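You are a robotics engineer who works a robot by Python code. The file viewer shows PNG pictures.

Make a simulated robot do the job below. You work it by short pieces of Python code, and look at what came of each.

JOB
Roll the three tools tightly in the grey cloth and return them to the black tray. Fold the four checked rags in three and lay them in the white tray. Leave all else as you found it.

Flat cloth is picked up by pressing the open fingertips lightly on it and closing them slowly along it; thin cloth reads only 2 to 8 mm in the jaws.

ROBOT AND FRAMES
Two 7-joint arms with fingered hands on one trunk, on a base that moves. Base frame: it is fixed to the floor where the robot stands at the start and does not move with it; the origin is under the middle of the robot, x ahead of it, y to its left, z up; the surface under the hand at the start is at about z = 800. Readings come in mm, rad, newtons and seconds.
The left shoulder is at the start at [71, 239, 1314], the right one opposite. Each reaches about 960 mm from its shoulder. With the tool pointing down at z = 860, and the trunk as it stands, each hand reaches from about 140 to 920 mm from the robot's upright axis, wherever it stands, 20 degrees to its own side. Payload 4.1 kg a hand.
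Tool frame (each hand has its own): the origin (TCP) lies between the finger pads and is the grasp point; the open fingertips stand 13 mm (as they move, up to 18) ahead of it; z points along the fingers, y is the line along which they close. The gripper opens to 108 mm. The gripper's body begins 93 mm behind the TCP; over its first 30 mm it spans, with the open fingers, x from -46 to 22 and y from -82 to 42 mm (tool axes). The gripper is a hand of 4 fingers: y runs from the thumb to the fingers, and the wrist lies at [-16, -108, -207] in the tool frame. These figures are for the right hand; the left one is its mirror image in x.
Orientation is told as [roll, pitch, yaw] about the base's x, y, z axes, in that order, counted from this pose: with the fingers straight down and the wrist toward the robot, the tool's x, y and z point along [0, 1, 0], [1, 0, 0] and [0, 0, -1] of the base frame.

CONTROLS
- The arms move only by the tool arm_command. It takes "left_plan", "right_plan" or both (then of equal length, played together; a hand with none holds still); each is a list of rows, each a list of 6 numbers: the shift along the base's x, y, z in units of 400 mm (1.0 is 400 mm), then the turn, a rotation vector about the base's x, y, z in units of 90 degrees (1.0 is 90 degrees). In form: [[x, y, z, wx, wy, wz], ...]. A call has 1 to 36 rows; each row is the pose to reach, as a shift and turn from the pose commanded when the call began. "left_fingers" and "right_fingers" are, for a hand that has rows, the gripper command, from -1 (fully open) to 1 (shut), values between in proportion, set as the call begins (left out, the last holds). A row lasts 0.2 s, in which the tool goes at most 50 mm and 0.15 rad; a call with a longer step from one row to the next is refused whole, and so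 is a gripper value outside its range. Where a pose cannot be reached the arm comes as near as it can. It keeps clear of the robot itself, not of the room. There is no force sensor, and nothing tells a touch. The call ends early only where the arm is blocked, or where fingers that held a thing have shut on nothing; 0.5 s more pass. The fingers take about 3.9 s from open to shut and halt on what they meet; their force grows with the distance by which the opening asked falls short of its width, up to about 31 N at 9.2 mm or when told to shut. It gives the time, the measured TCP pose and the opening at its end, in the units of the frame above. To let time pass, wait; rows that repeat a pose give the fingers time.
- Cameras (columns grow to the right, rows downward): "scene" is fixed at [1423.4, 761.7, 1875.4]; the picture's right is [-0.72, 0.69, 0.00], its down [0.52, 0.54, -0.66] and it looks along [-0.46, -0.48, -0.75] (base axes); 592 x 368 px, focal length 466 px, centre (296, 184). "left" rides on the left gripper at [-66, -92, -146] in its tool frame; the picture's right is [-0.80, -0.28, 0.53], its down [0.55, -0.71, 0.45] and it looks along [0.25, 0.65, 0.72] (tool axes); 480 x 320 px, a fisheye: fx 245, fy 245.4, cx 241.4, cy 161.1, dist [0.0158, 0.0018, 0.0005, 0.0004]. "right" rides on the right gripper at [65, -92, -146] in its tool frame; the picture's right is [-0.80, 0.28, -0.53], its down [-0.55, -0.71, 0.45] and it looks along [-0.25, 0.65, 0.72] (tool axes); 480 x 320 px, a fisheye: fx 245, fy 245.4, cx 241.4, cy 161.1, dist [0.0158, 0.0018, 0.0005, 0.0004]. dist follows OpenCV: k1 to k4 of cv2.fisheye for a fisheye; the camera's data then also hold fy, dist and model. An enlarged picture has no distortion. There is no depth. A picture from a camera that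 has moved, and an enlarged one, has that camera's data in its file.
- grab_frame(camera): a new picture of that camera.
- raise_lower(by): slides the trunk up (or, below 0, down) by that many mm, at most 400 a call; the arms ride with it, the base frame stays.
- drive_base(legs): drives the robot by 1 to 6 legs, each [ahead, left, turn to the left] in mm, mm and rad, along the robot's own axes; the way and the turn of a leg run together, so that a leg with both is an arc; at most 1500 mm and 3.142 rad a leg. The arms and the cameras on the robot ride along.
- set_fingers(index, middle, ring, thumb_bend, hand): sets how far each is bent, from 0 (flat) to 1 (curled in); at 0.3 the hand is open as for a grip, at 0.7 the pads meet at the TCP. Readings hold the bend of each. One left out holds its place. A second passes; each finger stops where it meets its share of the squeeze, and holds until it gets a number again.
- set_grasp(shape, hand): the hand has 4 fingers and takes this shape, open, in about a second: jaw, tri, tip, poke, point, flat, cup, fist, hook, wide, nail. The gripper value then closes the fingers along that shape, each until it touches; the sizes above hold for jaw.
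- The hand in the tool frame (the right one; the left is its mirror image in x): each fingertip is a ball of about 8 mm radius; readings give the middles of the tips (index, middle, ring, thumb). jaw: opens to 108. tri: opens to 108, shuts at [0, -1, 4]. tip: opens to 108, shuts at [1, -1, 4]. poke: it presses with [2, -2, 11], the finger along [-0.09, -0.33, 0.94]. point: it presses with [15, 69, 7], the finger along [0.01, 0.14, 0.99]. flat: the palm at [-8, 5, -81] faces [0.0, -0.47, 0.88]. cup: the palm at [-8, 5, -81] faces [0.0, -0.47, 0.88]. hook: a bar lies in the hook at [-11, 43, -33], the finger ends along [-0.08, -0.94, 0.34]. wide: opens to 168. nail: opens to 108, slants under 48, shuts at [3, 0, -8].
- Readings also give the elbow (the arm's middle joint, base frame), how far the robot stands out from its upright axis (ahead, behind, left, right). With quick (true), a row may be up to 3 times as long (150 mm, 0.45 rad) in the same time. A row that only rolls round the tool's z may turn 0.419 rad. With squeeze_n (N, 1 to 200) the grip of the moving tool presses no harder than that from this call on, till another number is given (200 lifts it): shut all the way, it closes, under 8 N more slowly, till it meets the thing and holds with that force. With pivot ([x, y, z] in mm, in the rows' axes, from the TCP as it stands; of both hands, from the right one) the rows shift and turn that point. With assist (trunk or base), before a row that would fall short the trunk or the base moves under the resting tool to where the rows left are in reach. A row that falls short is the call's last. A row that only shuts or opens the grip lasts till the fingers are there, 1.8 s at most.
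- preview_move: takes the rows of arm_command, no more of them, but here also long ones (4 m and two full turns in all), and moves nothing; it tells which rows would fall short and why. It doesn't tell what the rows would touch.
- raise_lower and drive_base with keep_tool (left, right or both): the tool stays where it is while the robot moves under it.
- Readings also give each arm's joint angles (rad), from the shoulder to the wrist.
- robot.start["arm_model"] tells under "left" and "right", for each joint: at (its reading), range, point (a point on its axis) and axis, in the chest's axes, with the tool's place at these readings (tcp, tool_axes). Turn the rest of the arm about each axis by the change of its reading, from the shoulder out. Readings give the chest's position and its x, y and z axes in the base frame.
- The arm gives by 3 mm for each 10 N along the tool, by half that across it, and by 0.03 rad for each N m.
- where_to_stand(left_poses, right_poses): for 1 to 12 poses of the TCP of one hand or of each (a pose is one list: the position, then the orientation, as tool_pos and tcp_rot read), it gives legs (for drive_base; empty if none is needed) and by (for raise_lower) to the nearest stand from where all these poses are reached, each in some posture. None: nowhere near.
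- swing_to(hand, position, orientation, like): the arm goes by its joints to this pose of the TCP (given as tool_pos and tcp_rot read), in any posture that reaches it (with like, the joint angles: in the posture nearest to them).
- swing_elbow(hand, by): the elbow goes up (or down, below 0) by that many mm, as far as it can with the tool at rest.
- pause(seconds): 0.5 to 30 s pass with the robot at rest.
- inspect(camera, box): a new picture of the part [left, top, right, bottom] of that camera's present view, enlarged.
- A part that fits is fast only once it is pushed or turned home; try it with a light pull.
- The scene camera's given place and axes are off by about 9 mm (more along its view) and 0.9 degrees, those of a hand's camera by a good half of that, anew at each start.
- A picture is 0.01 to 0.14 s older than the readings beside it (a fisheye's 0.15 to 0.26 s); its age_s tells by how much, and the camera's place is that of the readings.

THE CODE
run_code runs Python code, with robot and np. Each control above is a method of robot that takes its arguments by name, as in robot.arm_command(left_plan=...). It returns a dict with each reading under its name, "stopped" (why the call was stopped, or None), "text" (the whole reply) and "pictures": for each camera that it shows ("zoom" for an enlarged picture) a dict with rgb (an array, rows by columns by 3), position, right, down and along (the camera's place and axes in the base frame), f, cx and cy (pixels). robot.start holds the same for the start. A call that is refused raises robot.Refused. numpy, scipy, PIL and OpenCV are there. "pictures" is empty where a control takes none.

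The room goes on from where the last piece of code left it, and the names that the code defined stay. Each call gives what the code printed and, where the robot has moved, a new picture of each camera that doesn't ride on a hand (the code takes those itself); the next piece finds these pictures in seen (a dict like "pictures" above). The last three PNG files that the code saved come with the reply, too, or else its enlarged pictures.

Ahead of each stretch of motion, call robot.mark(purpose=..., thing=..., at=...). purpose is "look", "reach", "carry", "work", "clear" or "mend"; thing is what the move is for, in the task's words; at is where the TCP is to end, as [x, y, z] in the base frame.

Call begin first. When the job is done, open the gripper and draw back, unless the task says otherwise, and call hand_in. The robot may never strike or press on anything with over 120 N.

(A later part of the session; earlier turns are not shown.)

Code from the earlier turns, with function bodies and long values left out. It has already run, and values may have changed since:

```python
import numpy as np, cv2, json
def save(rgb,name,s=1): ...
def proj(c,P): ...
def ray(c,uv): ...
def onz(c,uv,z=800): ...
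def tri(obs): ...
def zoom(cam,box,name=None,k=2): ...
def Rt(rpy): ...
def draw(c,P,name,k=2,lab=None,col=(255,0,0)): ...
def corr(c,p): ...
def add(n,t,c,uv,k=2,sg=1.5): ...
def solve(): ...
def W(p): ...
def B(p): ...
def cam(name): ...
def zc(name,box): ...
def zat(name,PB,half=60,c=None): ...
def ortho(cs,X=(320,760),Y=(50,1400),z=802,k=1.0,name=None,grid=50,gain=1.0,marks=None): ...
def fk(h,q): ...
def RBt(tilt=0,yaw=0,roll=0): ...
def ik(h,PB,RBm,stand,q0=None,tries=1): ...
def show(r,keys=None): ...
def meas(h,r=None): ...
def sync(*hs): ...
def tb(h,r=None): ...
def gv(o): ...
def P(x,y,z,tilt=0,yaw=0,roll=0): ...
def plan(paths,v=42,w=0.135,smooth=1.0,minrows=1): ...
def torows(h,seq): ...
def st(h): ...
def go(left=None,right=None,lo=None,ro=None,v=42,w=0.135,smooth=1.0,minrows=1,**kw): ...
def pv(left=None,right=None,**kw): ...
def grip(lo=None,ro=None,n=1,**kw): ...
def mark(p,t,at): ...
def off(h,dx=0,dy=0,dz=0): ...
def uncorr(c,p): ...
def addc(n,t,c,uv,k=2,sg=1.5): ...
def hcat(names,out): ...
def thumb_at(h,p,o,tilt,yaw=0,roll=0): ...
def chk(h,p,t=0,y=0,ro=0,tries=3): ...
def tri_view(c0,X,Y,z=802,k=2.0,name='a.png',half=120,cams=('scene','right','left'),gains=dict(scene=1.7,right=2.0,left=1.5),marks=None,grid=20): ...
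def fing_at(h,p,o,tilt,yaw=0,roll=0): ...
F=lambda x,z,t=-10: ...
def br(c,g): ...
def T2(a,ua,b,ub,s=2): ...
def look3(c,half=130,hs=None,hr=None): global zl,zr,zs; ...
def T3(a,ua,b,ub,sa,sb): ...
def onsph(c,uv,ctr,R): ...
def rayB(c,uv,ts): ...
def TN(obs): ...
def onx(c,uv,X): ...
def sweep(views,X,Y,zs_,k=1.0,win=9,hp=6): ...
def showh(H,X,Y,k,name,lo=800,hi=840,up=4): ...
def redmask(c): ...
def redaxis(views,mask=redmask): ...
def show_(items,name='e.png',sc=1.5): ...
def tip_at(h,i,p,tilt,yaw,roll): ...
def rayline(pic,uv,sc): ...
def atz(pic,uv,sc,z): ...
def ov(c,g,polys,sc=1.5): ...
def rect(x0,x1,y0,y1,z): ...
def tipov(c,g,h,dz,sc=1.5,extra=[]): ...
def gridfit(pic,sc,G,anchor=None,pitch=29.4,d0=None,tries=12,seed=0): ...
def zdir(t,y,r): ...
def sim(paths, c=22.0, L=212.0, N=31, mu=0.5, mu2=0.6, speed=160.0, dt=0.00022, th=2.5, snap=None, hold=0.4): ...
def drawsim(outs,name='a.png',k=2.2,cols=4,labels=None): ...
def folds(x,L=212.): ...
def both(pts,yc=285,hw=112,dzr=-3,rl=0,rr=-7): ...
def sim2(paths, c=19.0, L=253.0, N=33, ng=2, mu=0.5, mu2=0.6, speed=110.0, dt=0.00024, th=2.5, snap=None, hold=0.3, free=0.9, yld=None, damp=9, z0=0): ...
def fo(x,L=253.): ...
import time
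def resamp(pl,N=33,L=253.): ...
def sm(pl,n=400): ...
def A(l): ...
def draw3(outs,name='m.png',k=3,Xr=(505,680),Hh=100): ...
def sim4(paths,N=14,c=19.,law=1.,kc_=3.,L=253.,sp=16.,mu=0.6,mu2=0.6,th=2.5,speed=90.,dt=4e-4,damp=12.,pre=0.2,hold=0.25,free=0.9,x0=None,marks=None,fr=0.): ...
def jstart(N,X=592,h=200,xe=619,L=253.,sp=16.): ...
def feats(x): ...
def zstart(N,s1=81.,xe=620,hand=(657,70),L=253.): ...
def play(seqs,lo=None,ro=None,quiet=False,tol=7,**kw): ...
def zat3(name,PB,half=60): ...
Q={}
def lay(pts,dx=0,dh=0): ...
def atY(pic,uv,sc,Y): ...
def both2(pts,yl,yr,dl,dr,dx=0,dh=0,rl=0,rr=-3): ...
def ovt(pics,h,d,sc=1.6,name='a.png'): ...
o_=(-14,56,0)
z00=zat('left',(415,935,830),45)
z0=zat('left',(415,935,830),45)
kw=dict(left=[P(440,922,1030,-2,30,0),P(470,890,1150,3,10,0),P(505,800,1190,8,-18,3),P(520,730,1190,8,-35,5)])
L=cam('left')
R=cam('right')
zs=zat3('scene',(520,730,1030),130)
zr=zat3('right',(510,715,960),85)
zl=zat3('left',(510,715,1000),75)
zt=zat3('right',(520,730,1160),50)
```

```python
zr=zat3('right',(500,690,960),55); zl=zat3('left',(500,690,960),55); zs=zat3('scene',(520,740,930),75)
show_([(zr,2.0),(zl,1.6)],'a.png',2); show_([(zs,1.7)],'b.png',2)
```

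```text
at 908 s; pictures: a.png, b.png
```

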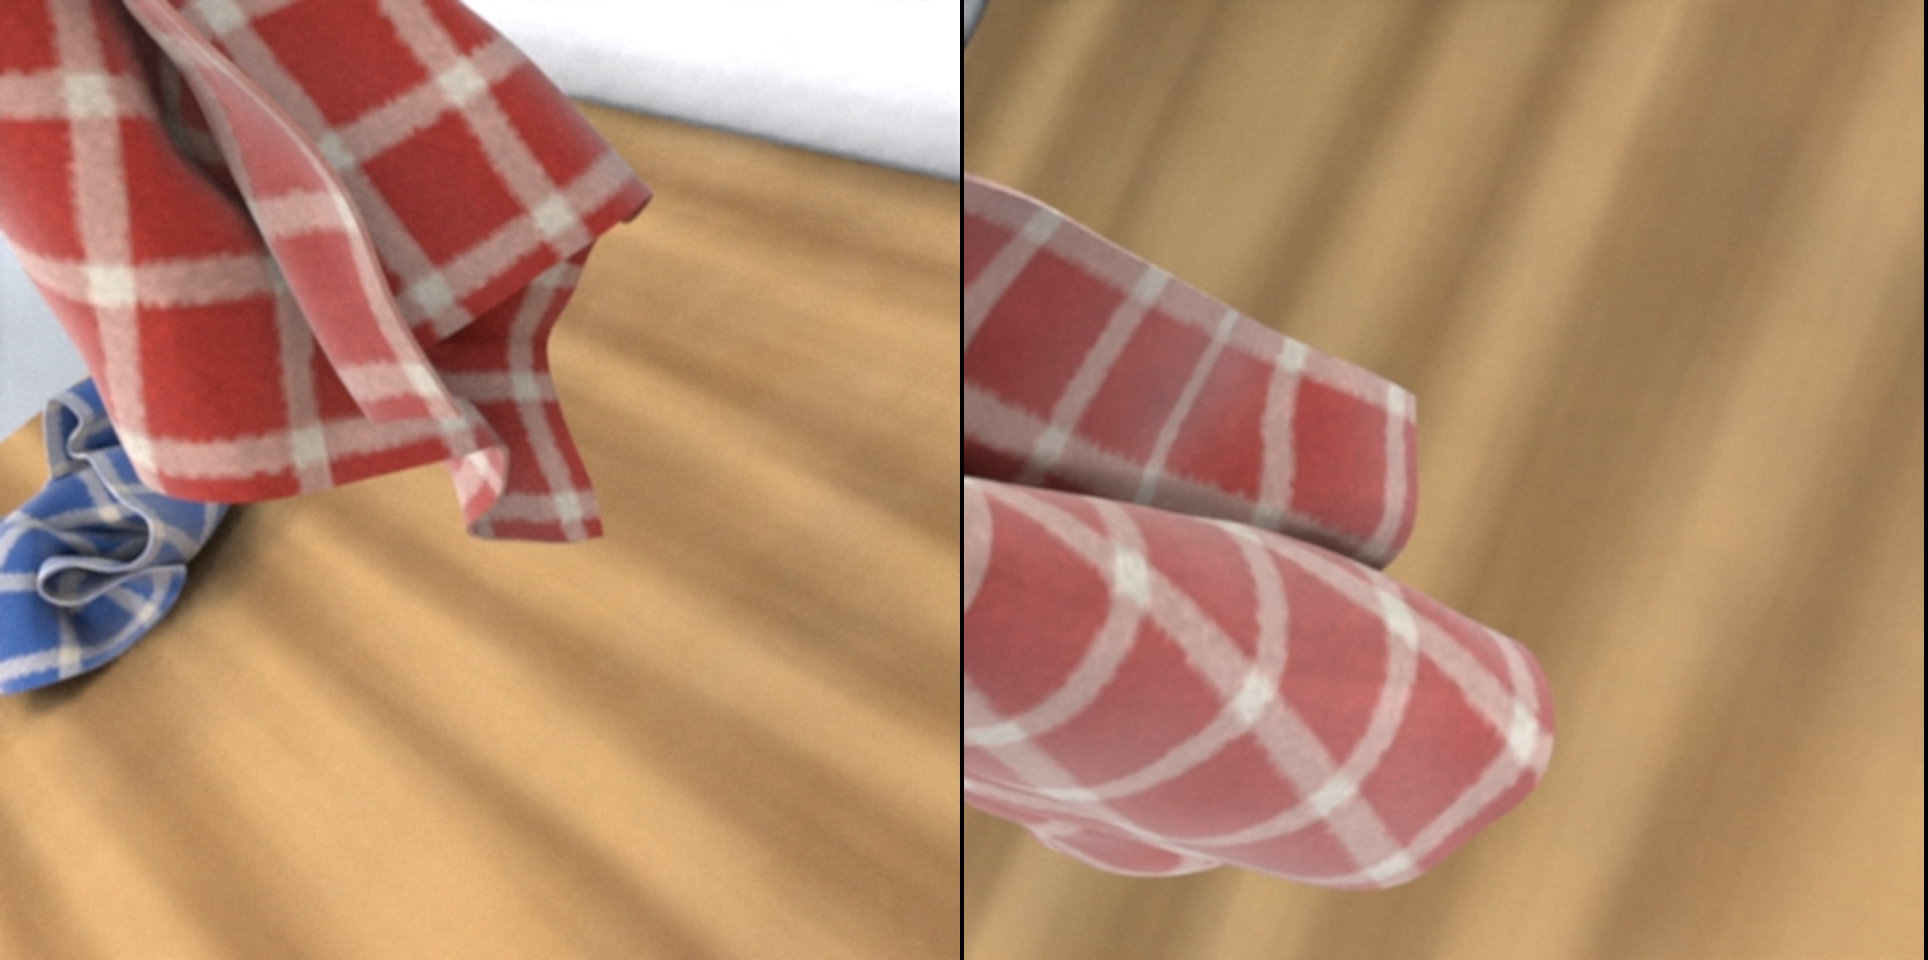

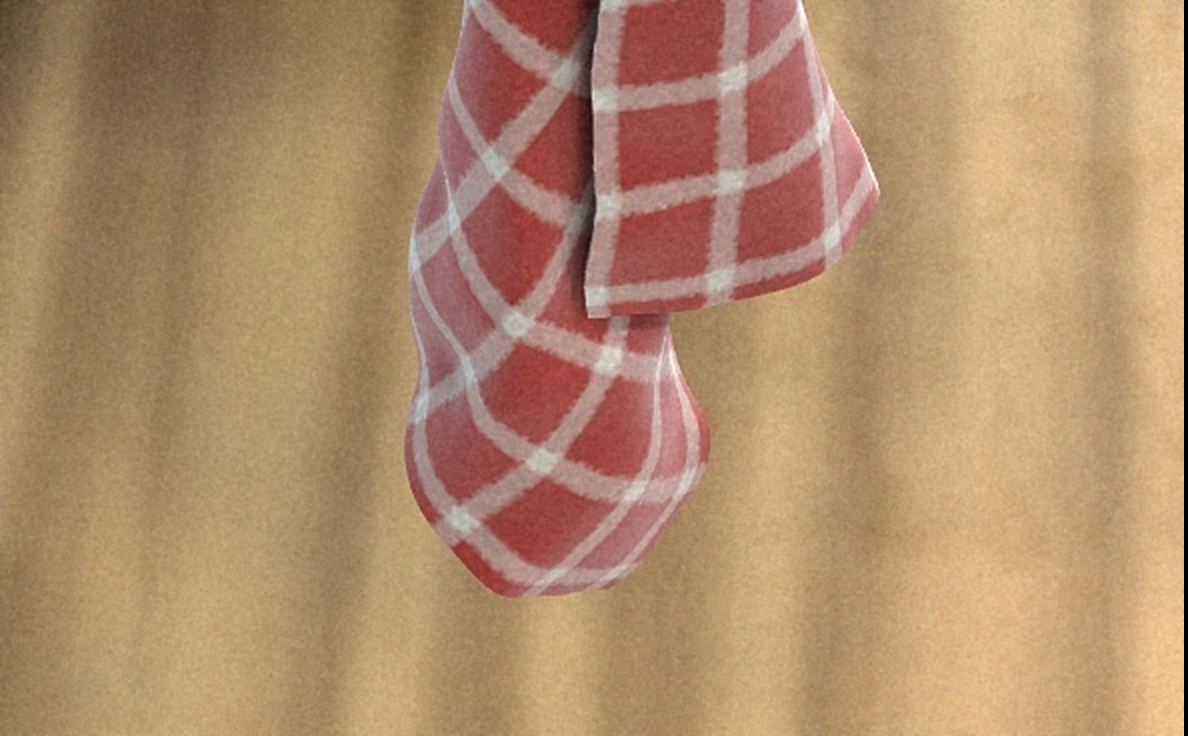

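```python
for k,(a,b) in {'corner':((460,417),(1416,397)),'e0':((422,378),(1398,398)),'e1':((345,207),(1293,355)),'f0':((335,380),(1380,555)),'f1':((260,218),(1268,517)),'nearA':((140,455),(1523,738)),'nearB':((110,285),(1398,612)),'nearC':((90,97),(1250,530))}.items(): Q[k],e_=T3(zr,a,zl,(b[0]-964,b[1]),2,2); print(k,Q[k],e_)
print('other corner',[atY(zs,(588,316),2,y) for y in (745,760,775)])
print('low',T3(zr,(602,535),zs,(610,588),2,2))
for k,uv in {'farA':(553,217),'farB':(430,297),'farC':(650,195),'nearD':(310,447)}.items(): print(k,[atY(zr,uv,2,y) for y in (700,720,740)])
G={(0,0):(553,217),(1,0):(430,297),(0,1):(460,85),(1,1):(335,153),(1,2):(225,15)}
print(gridfit(zr,2,G,d0=360))
```

```text
corner [495.5 683.7 972.6] 0.2
e0 [495.3 686.3 980.8] 0.3
e1 [ 503.3  690.5 1008.6] 0.2
f0 [489.  711.9 978.7] 0.5
f1 [ 497.3  716.4 1006.4] 0.5
nearA [460.  726.4 984.2] 0.8
nearB [ 473.7  719.7 1011.6] 0.7
nearC [ 489.1  720.3 1035.7] 0.3
other corner [array([523.7, 745. , 955.7]), array([522.6, 760. , 973.2]), array([521.5, 775. , 990.6])]
low (array([520.1, 769.8, 885. ]), 0.3)
farA [array([531.9, 700. , 981.1]), array([537.9, 720. , 972.1]), array([543.9, 740. , 963.2])]
farB [array([507.2, 700. , 984.2]), array([511.6, 720. , 975.5]), array([516. , 740. , 966.7])]
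farC [array([548.5, 700. , 972.4]), array([555.6, 720. , 962.9]), array([562.7, 740. , 953.4])]
nearD [array([477.1, 700. , 977.9]), array([479.6, 720. , 968.8]), array([482.1, 740. , 959.6])]
[(np.float64(0.1), {(0, 0): array([541.44, 731.81, 966.85]), (1, 0): array([513.04, 726.57, 972.6 ]), (0, 1): array([544.89, 743.05, 993.69]), (1, 1): array([ 517.34,  735.42, 1000.33]), (1, 2): array([ 519.86,  747.79, 1026.88])}), (np.float64(1.5), {(0, 0): array([537.55, 718.89, 972.63]), (1, 0): array([515.4 , 737.21, 967.94]), (0, 1): array([ 539.37,  724.71, 1000.25]), (1, 1): array([519.85, 746.44, 996.52]), (1, 2): array([ 520.91,  752.41, 1025.68])})]
at 908 s; pictures: none, as the robot has not moved
```

```python
o_=(0,16,82); zd=zdir(*o_); print(zd)
gp=np.array([494.5,701.5,984.])-4*zd
pv(right=[P(*(gp-100*zd),0,18,75),P(*(gp-45*zd),*o_),P(*gp,*o_)])
mark('reach','red checked rag',tuple(gp.round()))
r=go(right=[P(*(gp-100*zd),0,18,75),P(*(gp-42*zd),*o_)],v=30)
zr=zat3('right',(497,695,985),50); zl=zat3('left',(497,690,985),50)
ovt([(zr,2.0),(zl,1.6)],'right',42*zd,sc=1.8)
```

```text
[-0.27  0.95 -0.14]
every row is in reach
right fingertips at the last pose, as now bent (base frame): [[867.0, 136.0, 993.0], [866.0, 134.0, 975.0], [863.0, 128.0, 958.0], [825.0, 157.0, 984.0]]
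t910.0 right [507.4 658.  991. ] err [0.4 0.3 0.6] tilt 0.2 yaw 16.1 roll 82.1 open 29.7 tips [[528.5, 669.1, 998.5], [528.7, 667.0, 980.9], [531.0, 660.6, 964.1], [482.8, 654.2, 990.1]]
[[517.  709.1 992.6]
 [517.2 707.  975.1]
 [519.5 700.6 958.2]
 [471.4 694.1 984.2]]
at 910 s; pictures: scene, a.png
```

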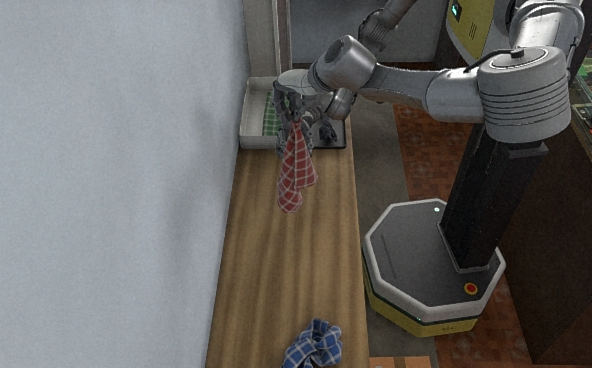

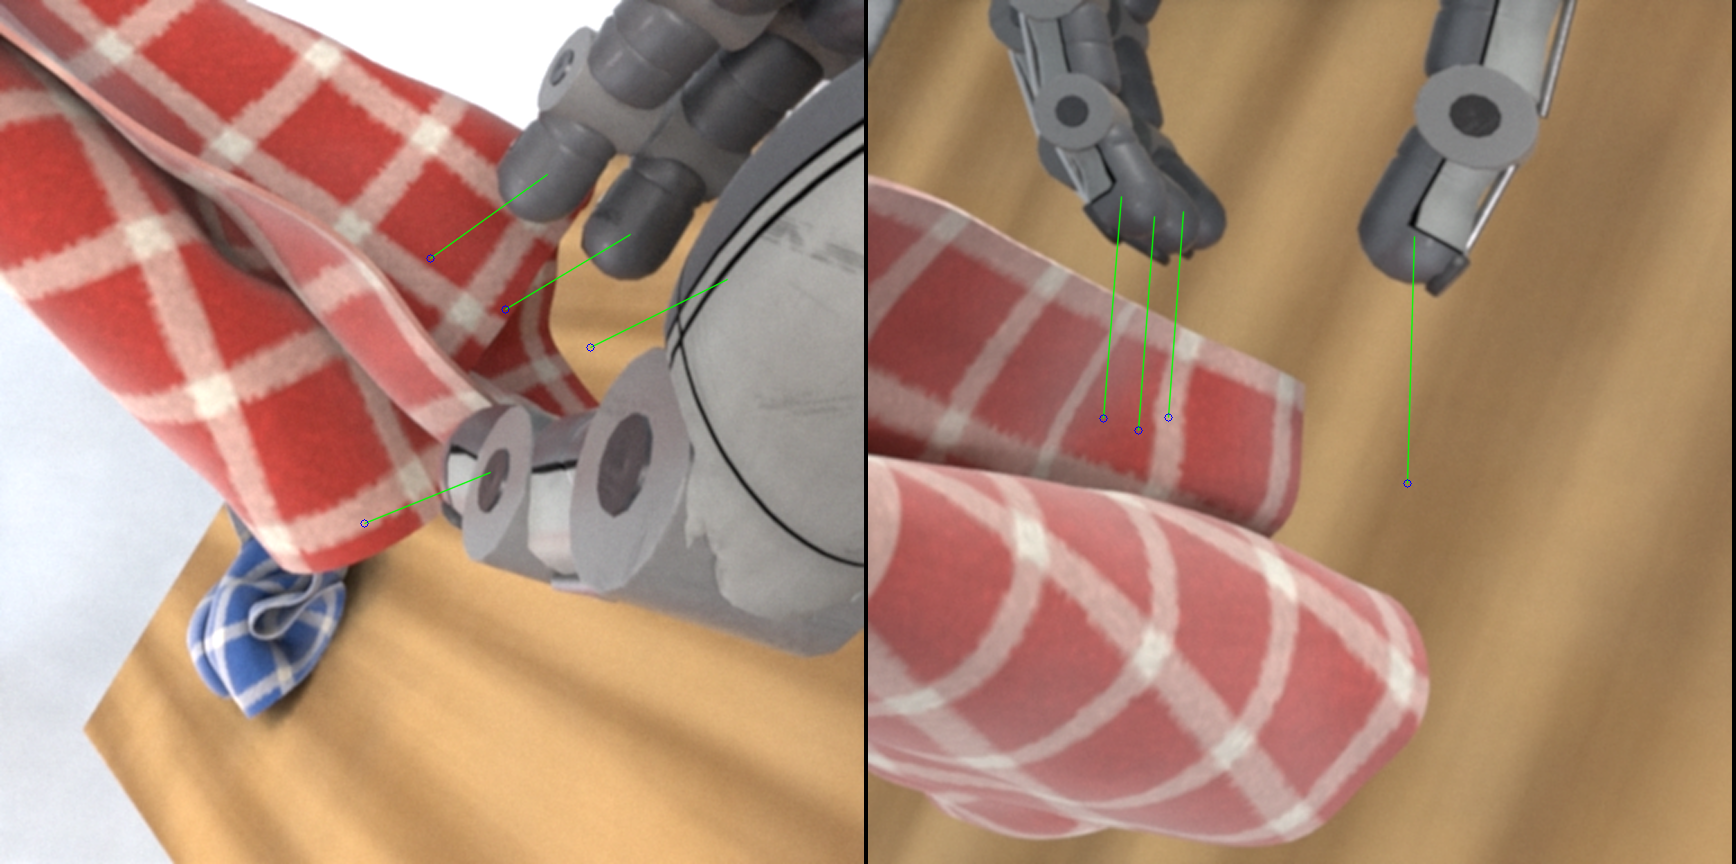

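```python
r=go(right=[P(*(gp+[0,0,-0.5]),*o_)],v=14)
r=grip(ro=0,n=3,squeeze_n=11)
zr=zat3('right',(497,695,985),45); zl=zat3('left',(497,695,985),45)
show_([(zr,2.0),(zl,1.6)],'a.png',1.3)
kw=dict(left=[P(524,738,1175,4,-18,0),P(530,745,1140,0,0,-8)],right=[P(510,612,1040,0,10,48),P(530,535,1135,0,0,3)])
pv(**kw,v=28)
mark('work','red checked rag',(530,535,1135))
r=go(**kw,v=28)
time.sleep(1.5)
L=cam('left'); R=cam('right'); z1=zat3('right',(530,730,1120),50); z3=zat3('left',(530,730,1120),50); zs=zat3('scene',(530,735,1110),55)
show_([(L,1.6),(R,2.2)],'b.png',2)
show_([(z1,2.2),(z3,1.6),(zs,1.7)],'c.png',1.2)
```

```text
t912.2 right [496.4 698.6 984.7] err [0.8 0.9 0.6] tilt 0.2 yaw 16.1 roll 82.1 open 29.7 tips [[517.4, 709.7, 992.2], [517.7, 707.6, 974.6], [520.0, 701.2, 957.8], [471.8, 694.8, 983.8]]
t914.9 right [496.3 698.4 984.5] err [0.7 0.7 0.4] tilt 0.2 yaw 16.1 roll 82.1 open 0.0 tips [[497.9, 704.7, 991.4], [496.8, 701.3, 974.1], [498.1, 695.3, 956.9], [487.2, 702.3, 984.5]]
every row is in reach
left fingertips at the last pose, as now bent (base frame): [[896.0, 145.0, 1137.0], [909.0, 158.0, 1134.0], [922.0, 172.0, 1136.0], [893.0, 159.0, 1136.0]]
right fingertips at the last pose, as now bent (base frame): [[762.0, 7.0, 1132.0], [748.0, -4.0, 1130.0], [735.0, -17.0, 1133.0], [749.0, 10.0, 1131.0]]
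t918.9 left [ 530.8  745.1 1140.1] err [0.8 0.1 0.1] tilt 0.1 yaw 0.0 roll -8.2 open 0.0 tips [[533.6, 735.7, 1137.4], [529.0, 754.3, 1136.2], [530.9, 772.9, 1136.5], [520.9, 742.8, 1136.6]]
t918.9 right [ 531.   535.9 1135.6] err [1.  0.9 0.6] tilt -0.0 yaw 0.0 roll 3.3 open 0.0 tips [[533.9, 544.7, 1131.3], [531.0, 526.1, 1131.4], [531.8, 508.2, 1133.7], [523.9, 537.0, 1131.8]]
at 921 s; pictures: scene, a.png, b.png, c.png
```

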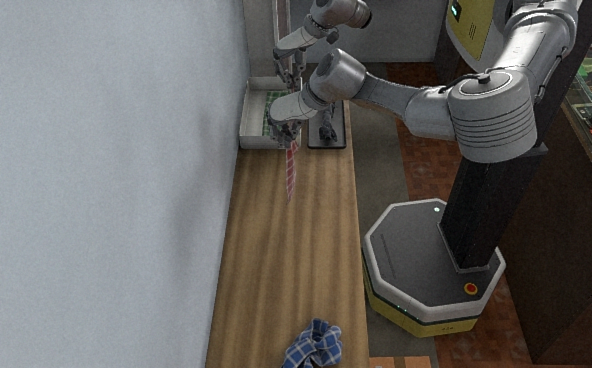

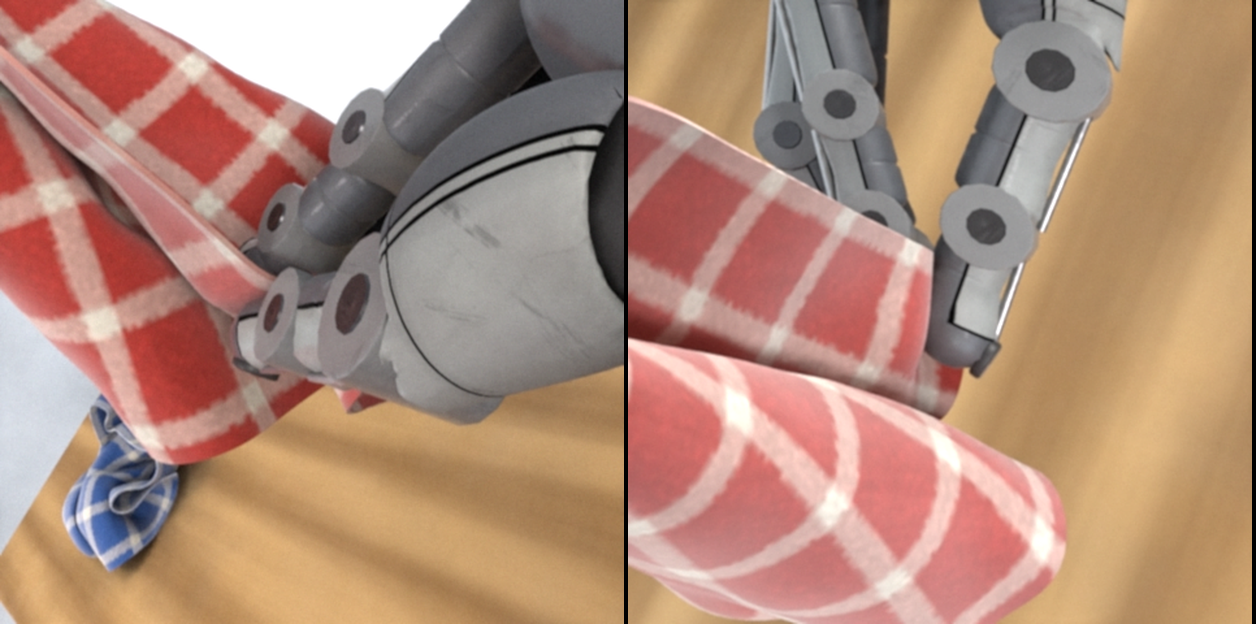

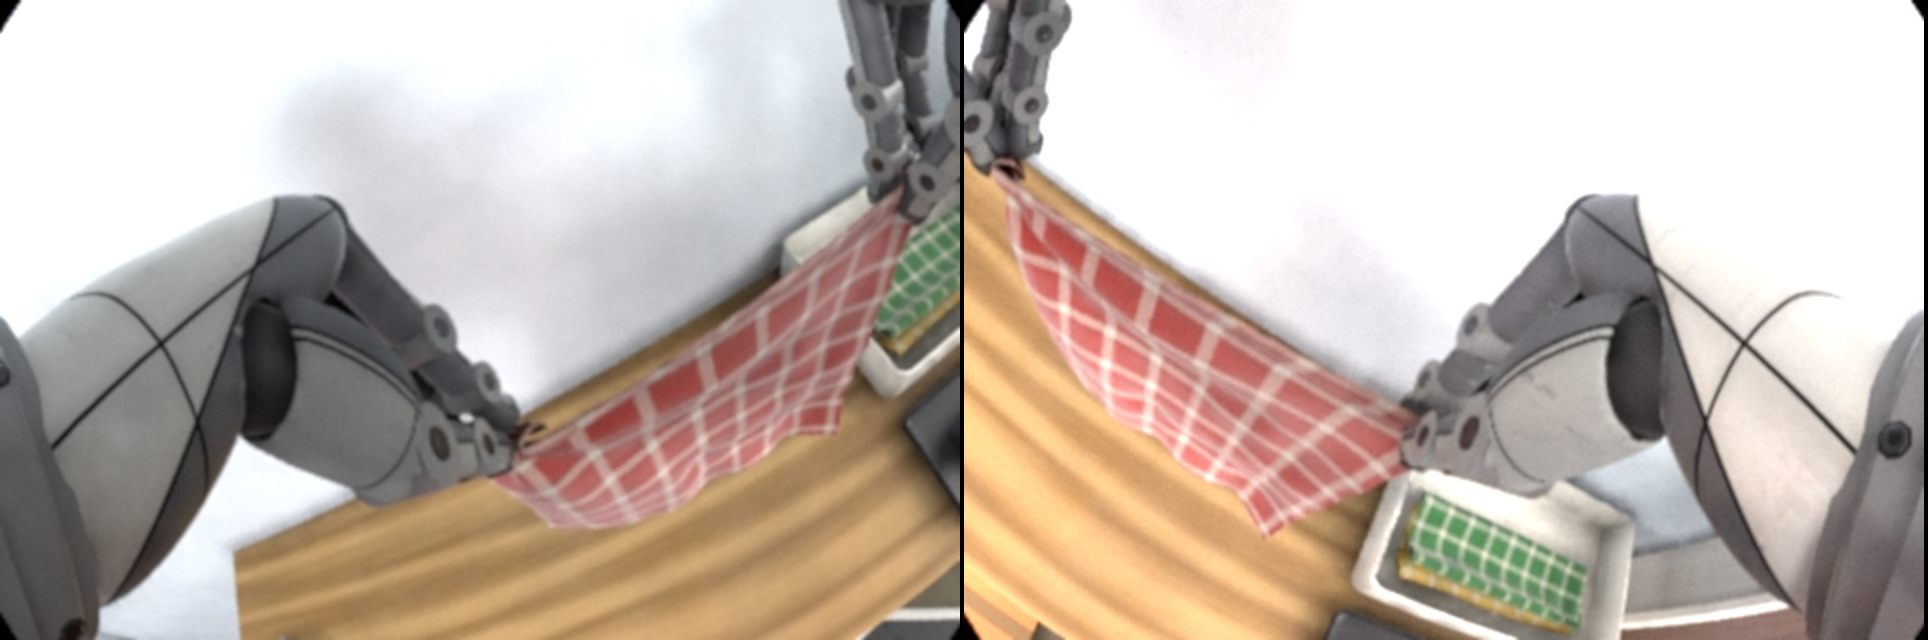

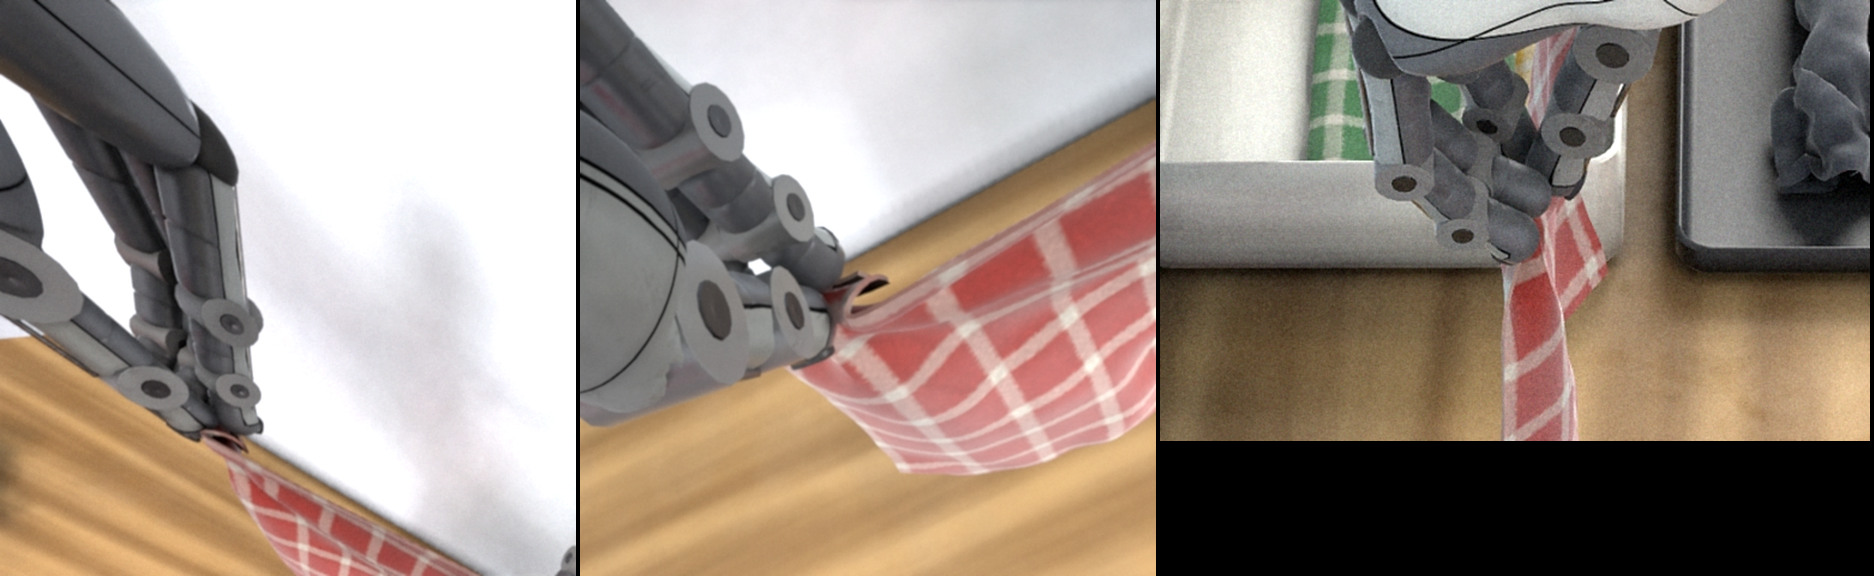

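```python
kw=dict(left=[P(580,570,1135,0,0,-5),P(640,400,1120,4,0,-2),P(652,387,1095,6,0,0)],right=[P(580,358,1132,0,0,0),P(640,186,1118,4,0,-3),P(652,172.5,1093,6,0,-3)])
pv(**kw,v=26)
mark('carry','red checked rag',(652,387,1095))
r=go(**kw,v=[28,28,14])
time.sleep(3.0)
L=cam('left'); R=cam('right'); zs=zat3('scene',(630,290,870),105)
show_([(L,1.6)],'a.png',3.5); show_([(R,2.2)],'b.png',3.5)
show_([(zs,1.7)],'c.png',2)
```

```text
every row is in reach
left fingertips at the last pose, as now bent (base frame): [[730.0, -196.0, 1091.0], [741.0, -179.0, 1092.0], [755.0, -168.0, 1095.0], [728.0, -181.0, 1090.0]]
right fingertips at the last pose, as now bent (base frame): [[592.0, -336.0, 1089.0], [577.0, -347.0, 1090.0], [565.0, -360.0, 1094.0], [579.0, -334.0, 1089.0]]
t924.9 left [ 652.   383.  1095.8] err [ 0.  -4.   0.8] tilt 6.2 yaw 0.1 roll -0.2 open 0.0 tips [[655.2, 374.1, 1092.2], [650.5, 392.7, 1093.1], [652.1, 411.1, 1096.1], [642.6, 381.2, 1091.0]]
t924.9 right [ 651.9  170.9 1093.8] err [-0.1 -1.6  0.8] tilt 5.9 yaw 0.2 roll -2.6 open 0.0 tips [[655.3, 179.2, 1088.9], [652.2, 160.8, 1090.7], [652.7, 143.1, 1094.8], [645.2, 171.6, 1089.2]]
at 926 s; pictures: scene, a.png, b.png, c.png
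```

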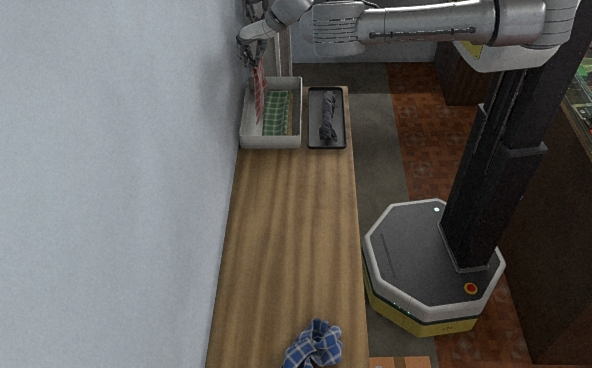

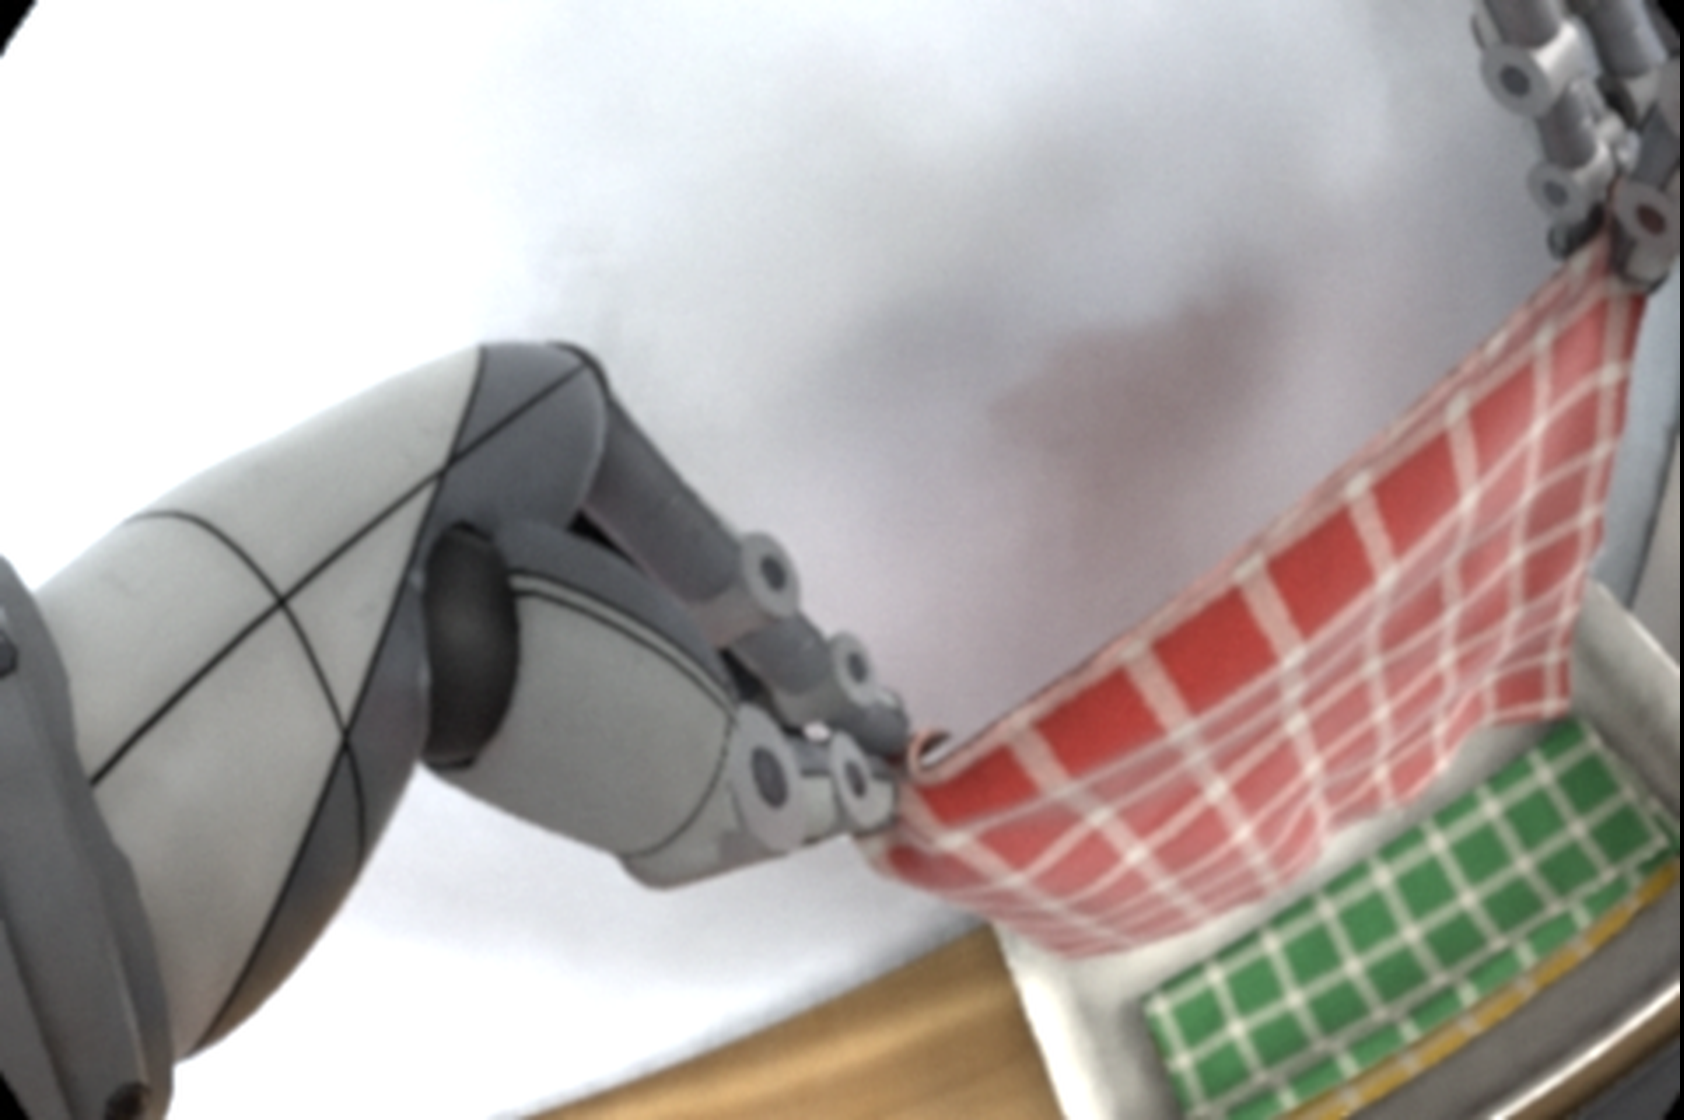

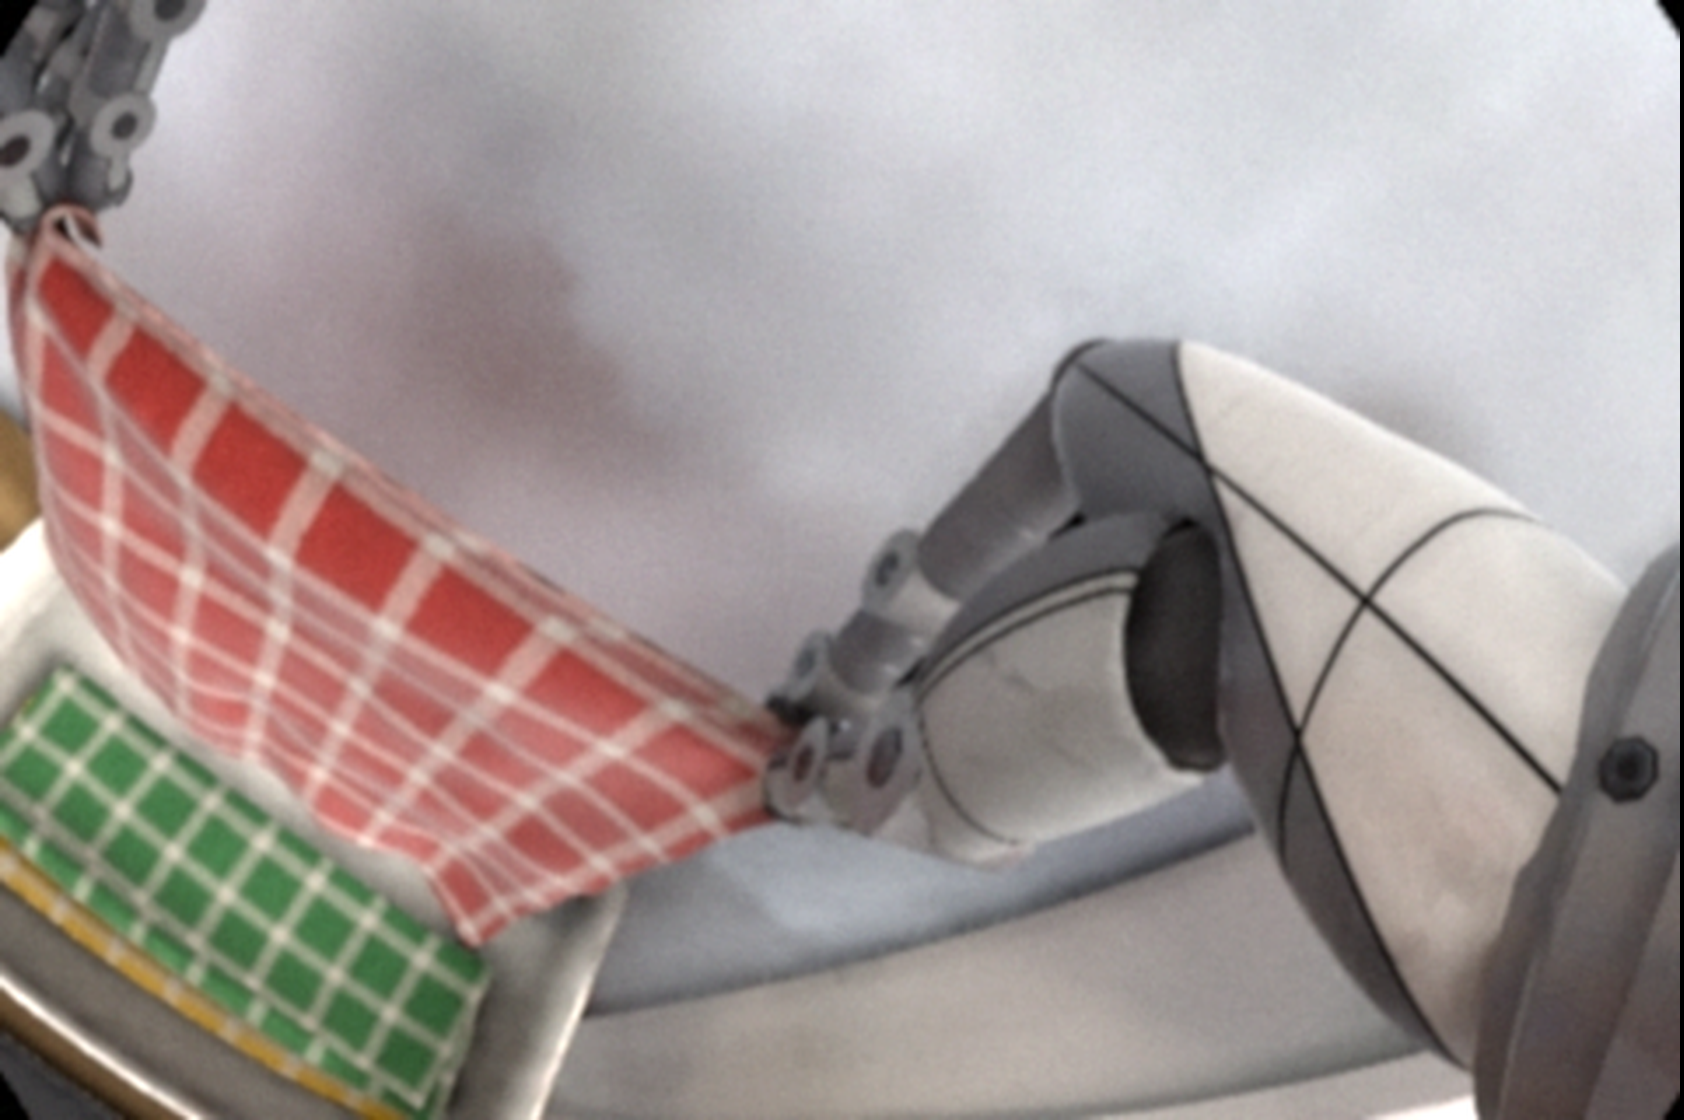

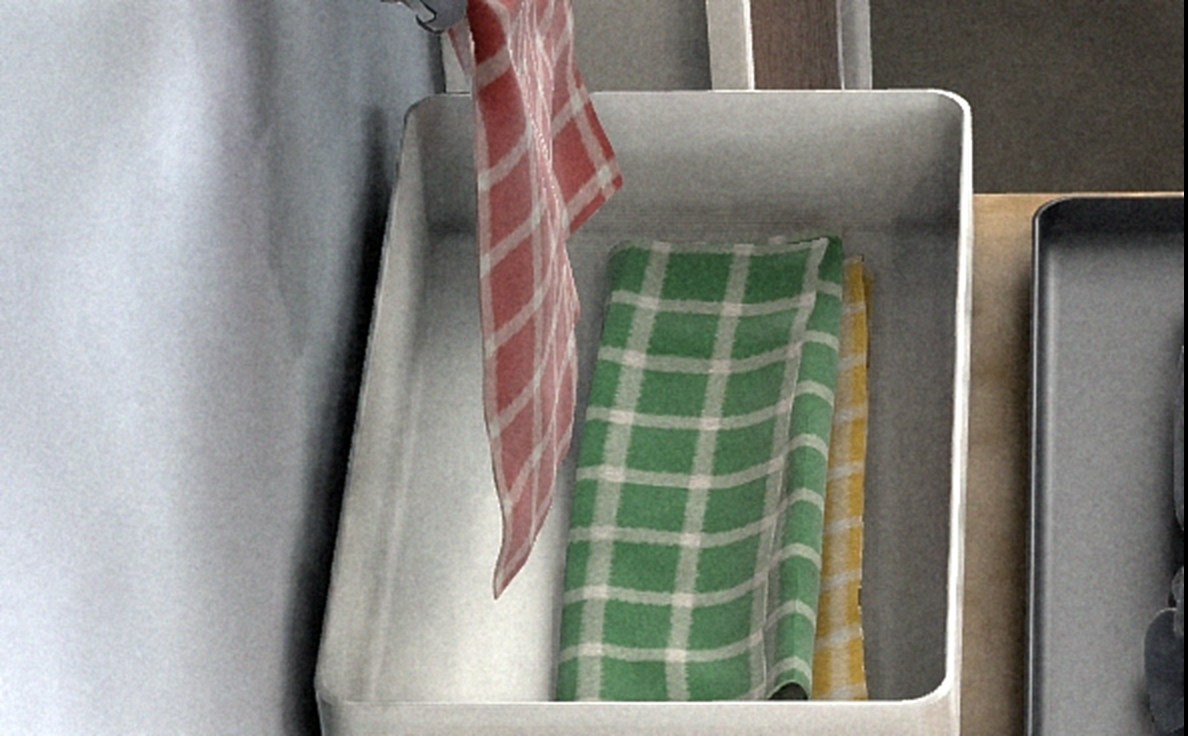

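```python
s=3.5
print('BL',TN([(L,(1065,958),s),(zs,(498,599),2)]))
print('BR',TN([(L,(1568,715),s),(R,(478,945),s),(zs,(622,185),2)]))
print('row0/1')
for a,b in zip([(1018,728),(1135,650),(1250,568),(1358,487),(1455,410),(1545,338)],[(120,312),(220,390),(325,463),(440,545),(560,630),(675,715)]): print(T3(L,a,R,b,s,s))
print('green')
for a,b in [((592,652),(1160,1010)),((677,655),(1182,1062)),((596,593),(1215,972)),((683,599),(1238,1025)),((700,481),(1352,957)),((612,474),(1325,905)),((728,308),(1520,850)),((645,303),(1492,800))]: print(T3(zs,a,L,b,2,s))
r=robot.grab_frame(camera='left'); print({k:r[k] for k in r if 'tool_pos' in k}); print(W(np.array([652,387,1095.])),W(np.array([652,172.5,1093.])))
```

```text
BL (array([658.2, 413.4, 878.8]), array([1., 1.]))
BR (array([636.5, 176.5, 858.6]), array([1.9, 1.9, 0.1]))
row0/1
(array([ 645.1,  349. , 1077.1]), 0.9)
(array([ 649. ,  319.5, 1073. ]), 0.6)
(array([ 649.3,  289.4, 1075.2]), 0.1)
(array([ 650.4,  259.3, 1075.2]), 0.3)
(array([ 652. ,  228.6, 1073.8]), 0.1)
(array([ 650.8,  198.2, 1074.8]), 0.5)
green
(array([630.4, 393.2, 837.5]), 2.0)
(array([603.6, 393.5, 836.8]), 1.5)
(array([632.8, 363.9, 836.9]), 0.5)
(array([605.4, 364.9, 835.4]), 0.4)
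(array([604.7, 308.4, 837.5]), 2.0)
(array([632.4, 307.8, 839.8]), 0.4)
(array([600.5, 224.9, 843.8]), 2.8)
(array([627.5, 222.7, 844.1]), 1.1)
{}
[ 734.68 -187.38 1095.  ] [ 583.01 -339.06 1093.  ]
at 926 s; pictures: none, as the robot has not moved
```

```python
s=3.5
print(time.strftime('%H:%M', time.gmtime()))
zz=[]
for a,b in [((1215,972),(112,720)),((1325,905),(213,800)),((1435,835),(315,880)),((1540,765),(430,950))]:
    p,e_=T3(L,a,R,b,s,s); zz.append(p[2]); print(p,e_)
RK=dict(yl=383,yr=170,dl=-15,dr=-2,dh=28)
kw=both2([(668,243,10,0),(668,228,10,0),(636,224,5,0),(605,222,0,0)],**RK)
pv(**kw,v=10)
assert 822<np.median(zz)<846
mark('work','red checked rag',(605,383,1044))
r=go(**kw,v=10)
L=cam('left'); R=cam('right'); zs=zat3('scene',(615,290,850),95)
show_([(L,1.6),(R,2.2)],'a.png',2)
show_([(zs,1.7)],'c.png',2)
```

```text
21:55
[634.8 365.5 823.4] 0.4
[637.  307.2 817.1] 0.8
[633.3 248.7 825.4] 1.6
[633.5 188.3 819.8] 0.3
every row is in reach
left fingertips at the last pose, as now bent (base frame): [[694.0, -165.0, 1040.0], [705.0, -149.0, 1041.0], [719.0, -137.0, 1044.0], [691.0, -151.0, 1040.0]]
right fingertips at the last pose, as now bent (base frame): [[556.0, -304.0, 1052.0], [541.0, -315.0, 1054.0], [530.0, -328.0, 1058.0], [543.0, -302.0, 1054.0]]
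Traceback (most recent call last):
  File "code318", line 9, in <module>
    assert 822<np.median(zz)<846
           ^^^^^^^^^^^^^^^^^^^^^
AssertionError
at 926 s; pictures: scene
```

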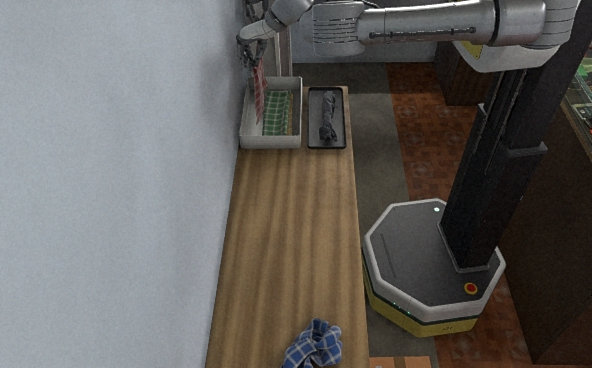

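```python
c_=(605,370,825)
za=zat('left',c_,50); zb=zat('right',c_,50); zs=zat('scene',c_,50)
show_([(za,1.6),(zb,2.2)],'a.png',1.8); show_([(zs,1.7)],'b.png',1.8)
```

```text
at 926 s; pictures: a.png, b.png
```

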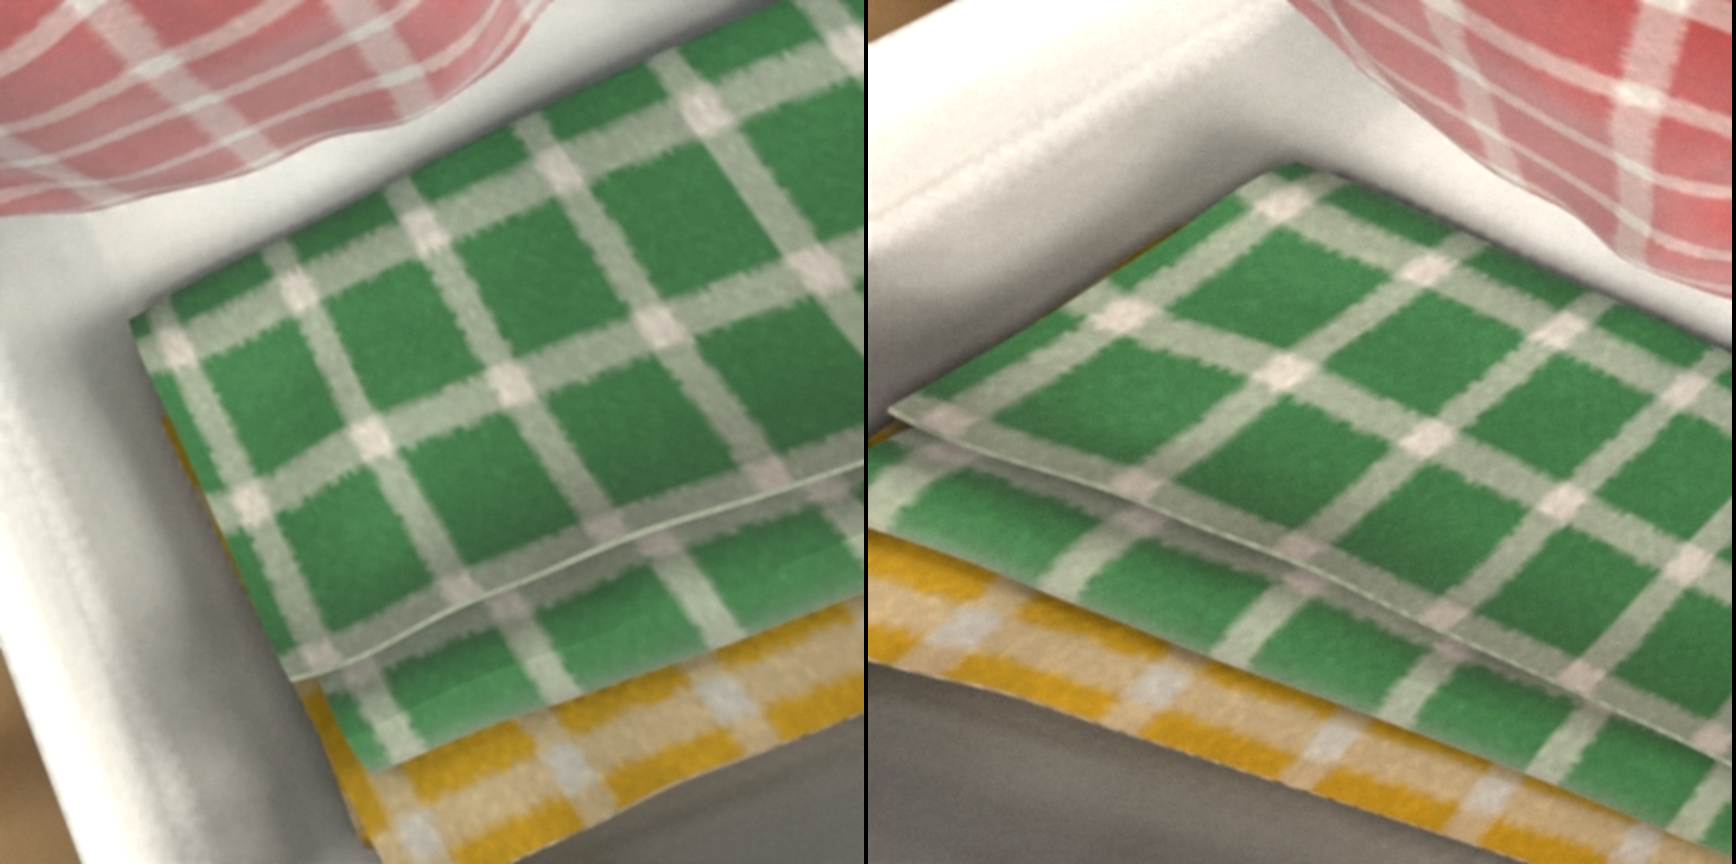

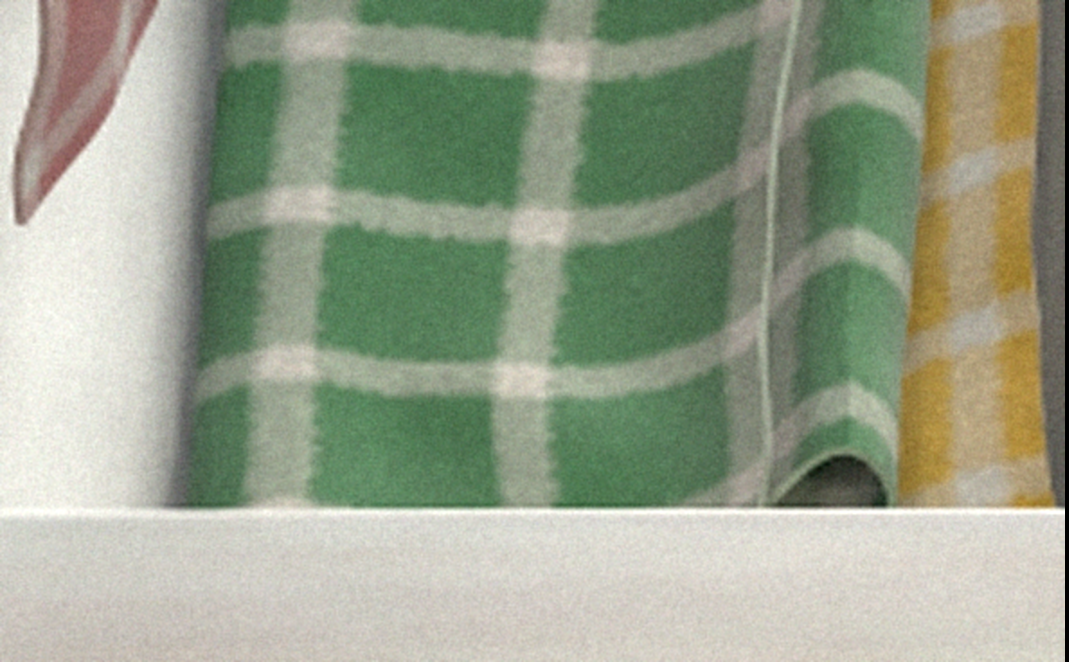

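```python
s=1.8
for k,(a,b,c) in {'far c1':((298,290),(1425,270),(287,362)),'far c2':((427,230),(1560,330),(300,204)),'mid c1':((370,438),(1287,371),(523,380)),'mid c2':((512,385),(1427,438),(540,228)),'edge c1':((458,585),(1137,483),(742,335)),'edge c2':((602,527),(1297,547),(752,175))}.items():
    print(k,TN([(za,a,s),(zb,(b[0]-868,b[1]),s),(zs,c,s)]))
print('loop top',TN([(za,(535,665),s),(zs,(852,242),s)]))
```

```text
far c1 (array([635.6, 366.9, 815.5]), array([0.3, 0.9, 0.6]))
far c2 (array([636.3, 337.4, 814. ]), array([0.3, 0.7, 0.6]))
mid c1 (array([607.9, 368.7, 814.3]), array([0.3, 0.5, 0.3]))
mid c2 (array([607.4, 339.5, 812.2]), array([0.2, 0.6, 0.7]))
edge c1 (array([581.6, 367.3, 820.3]), array([0.3, 0.8, 0.5]))
edge c2 (array([581.8, 338.7, 819.9]), array([0.3, 0.9, 0.6]))
loop top (array([568.2, 361.1, 829.4]), array([0.8, 0.8]))
at 926 s; pictures: none, as the robot has not moved
```

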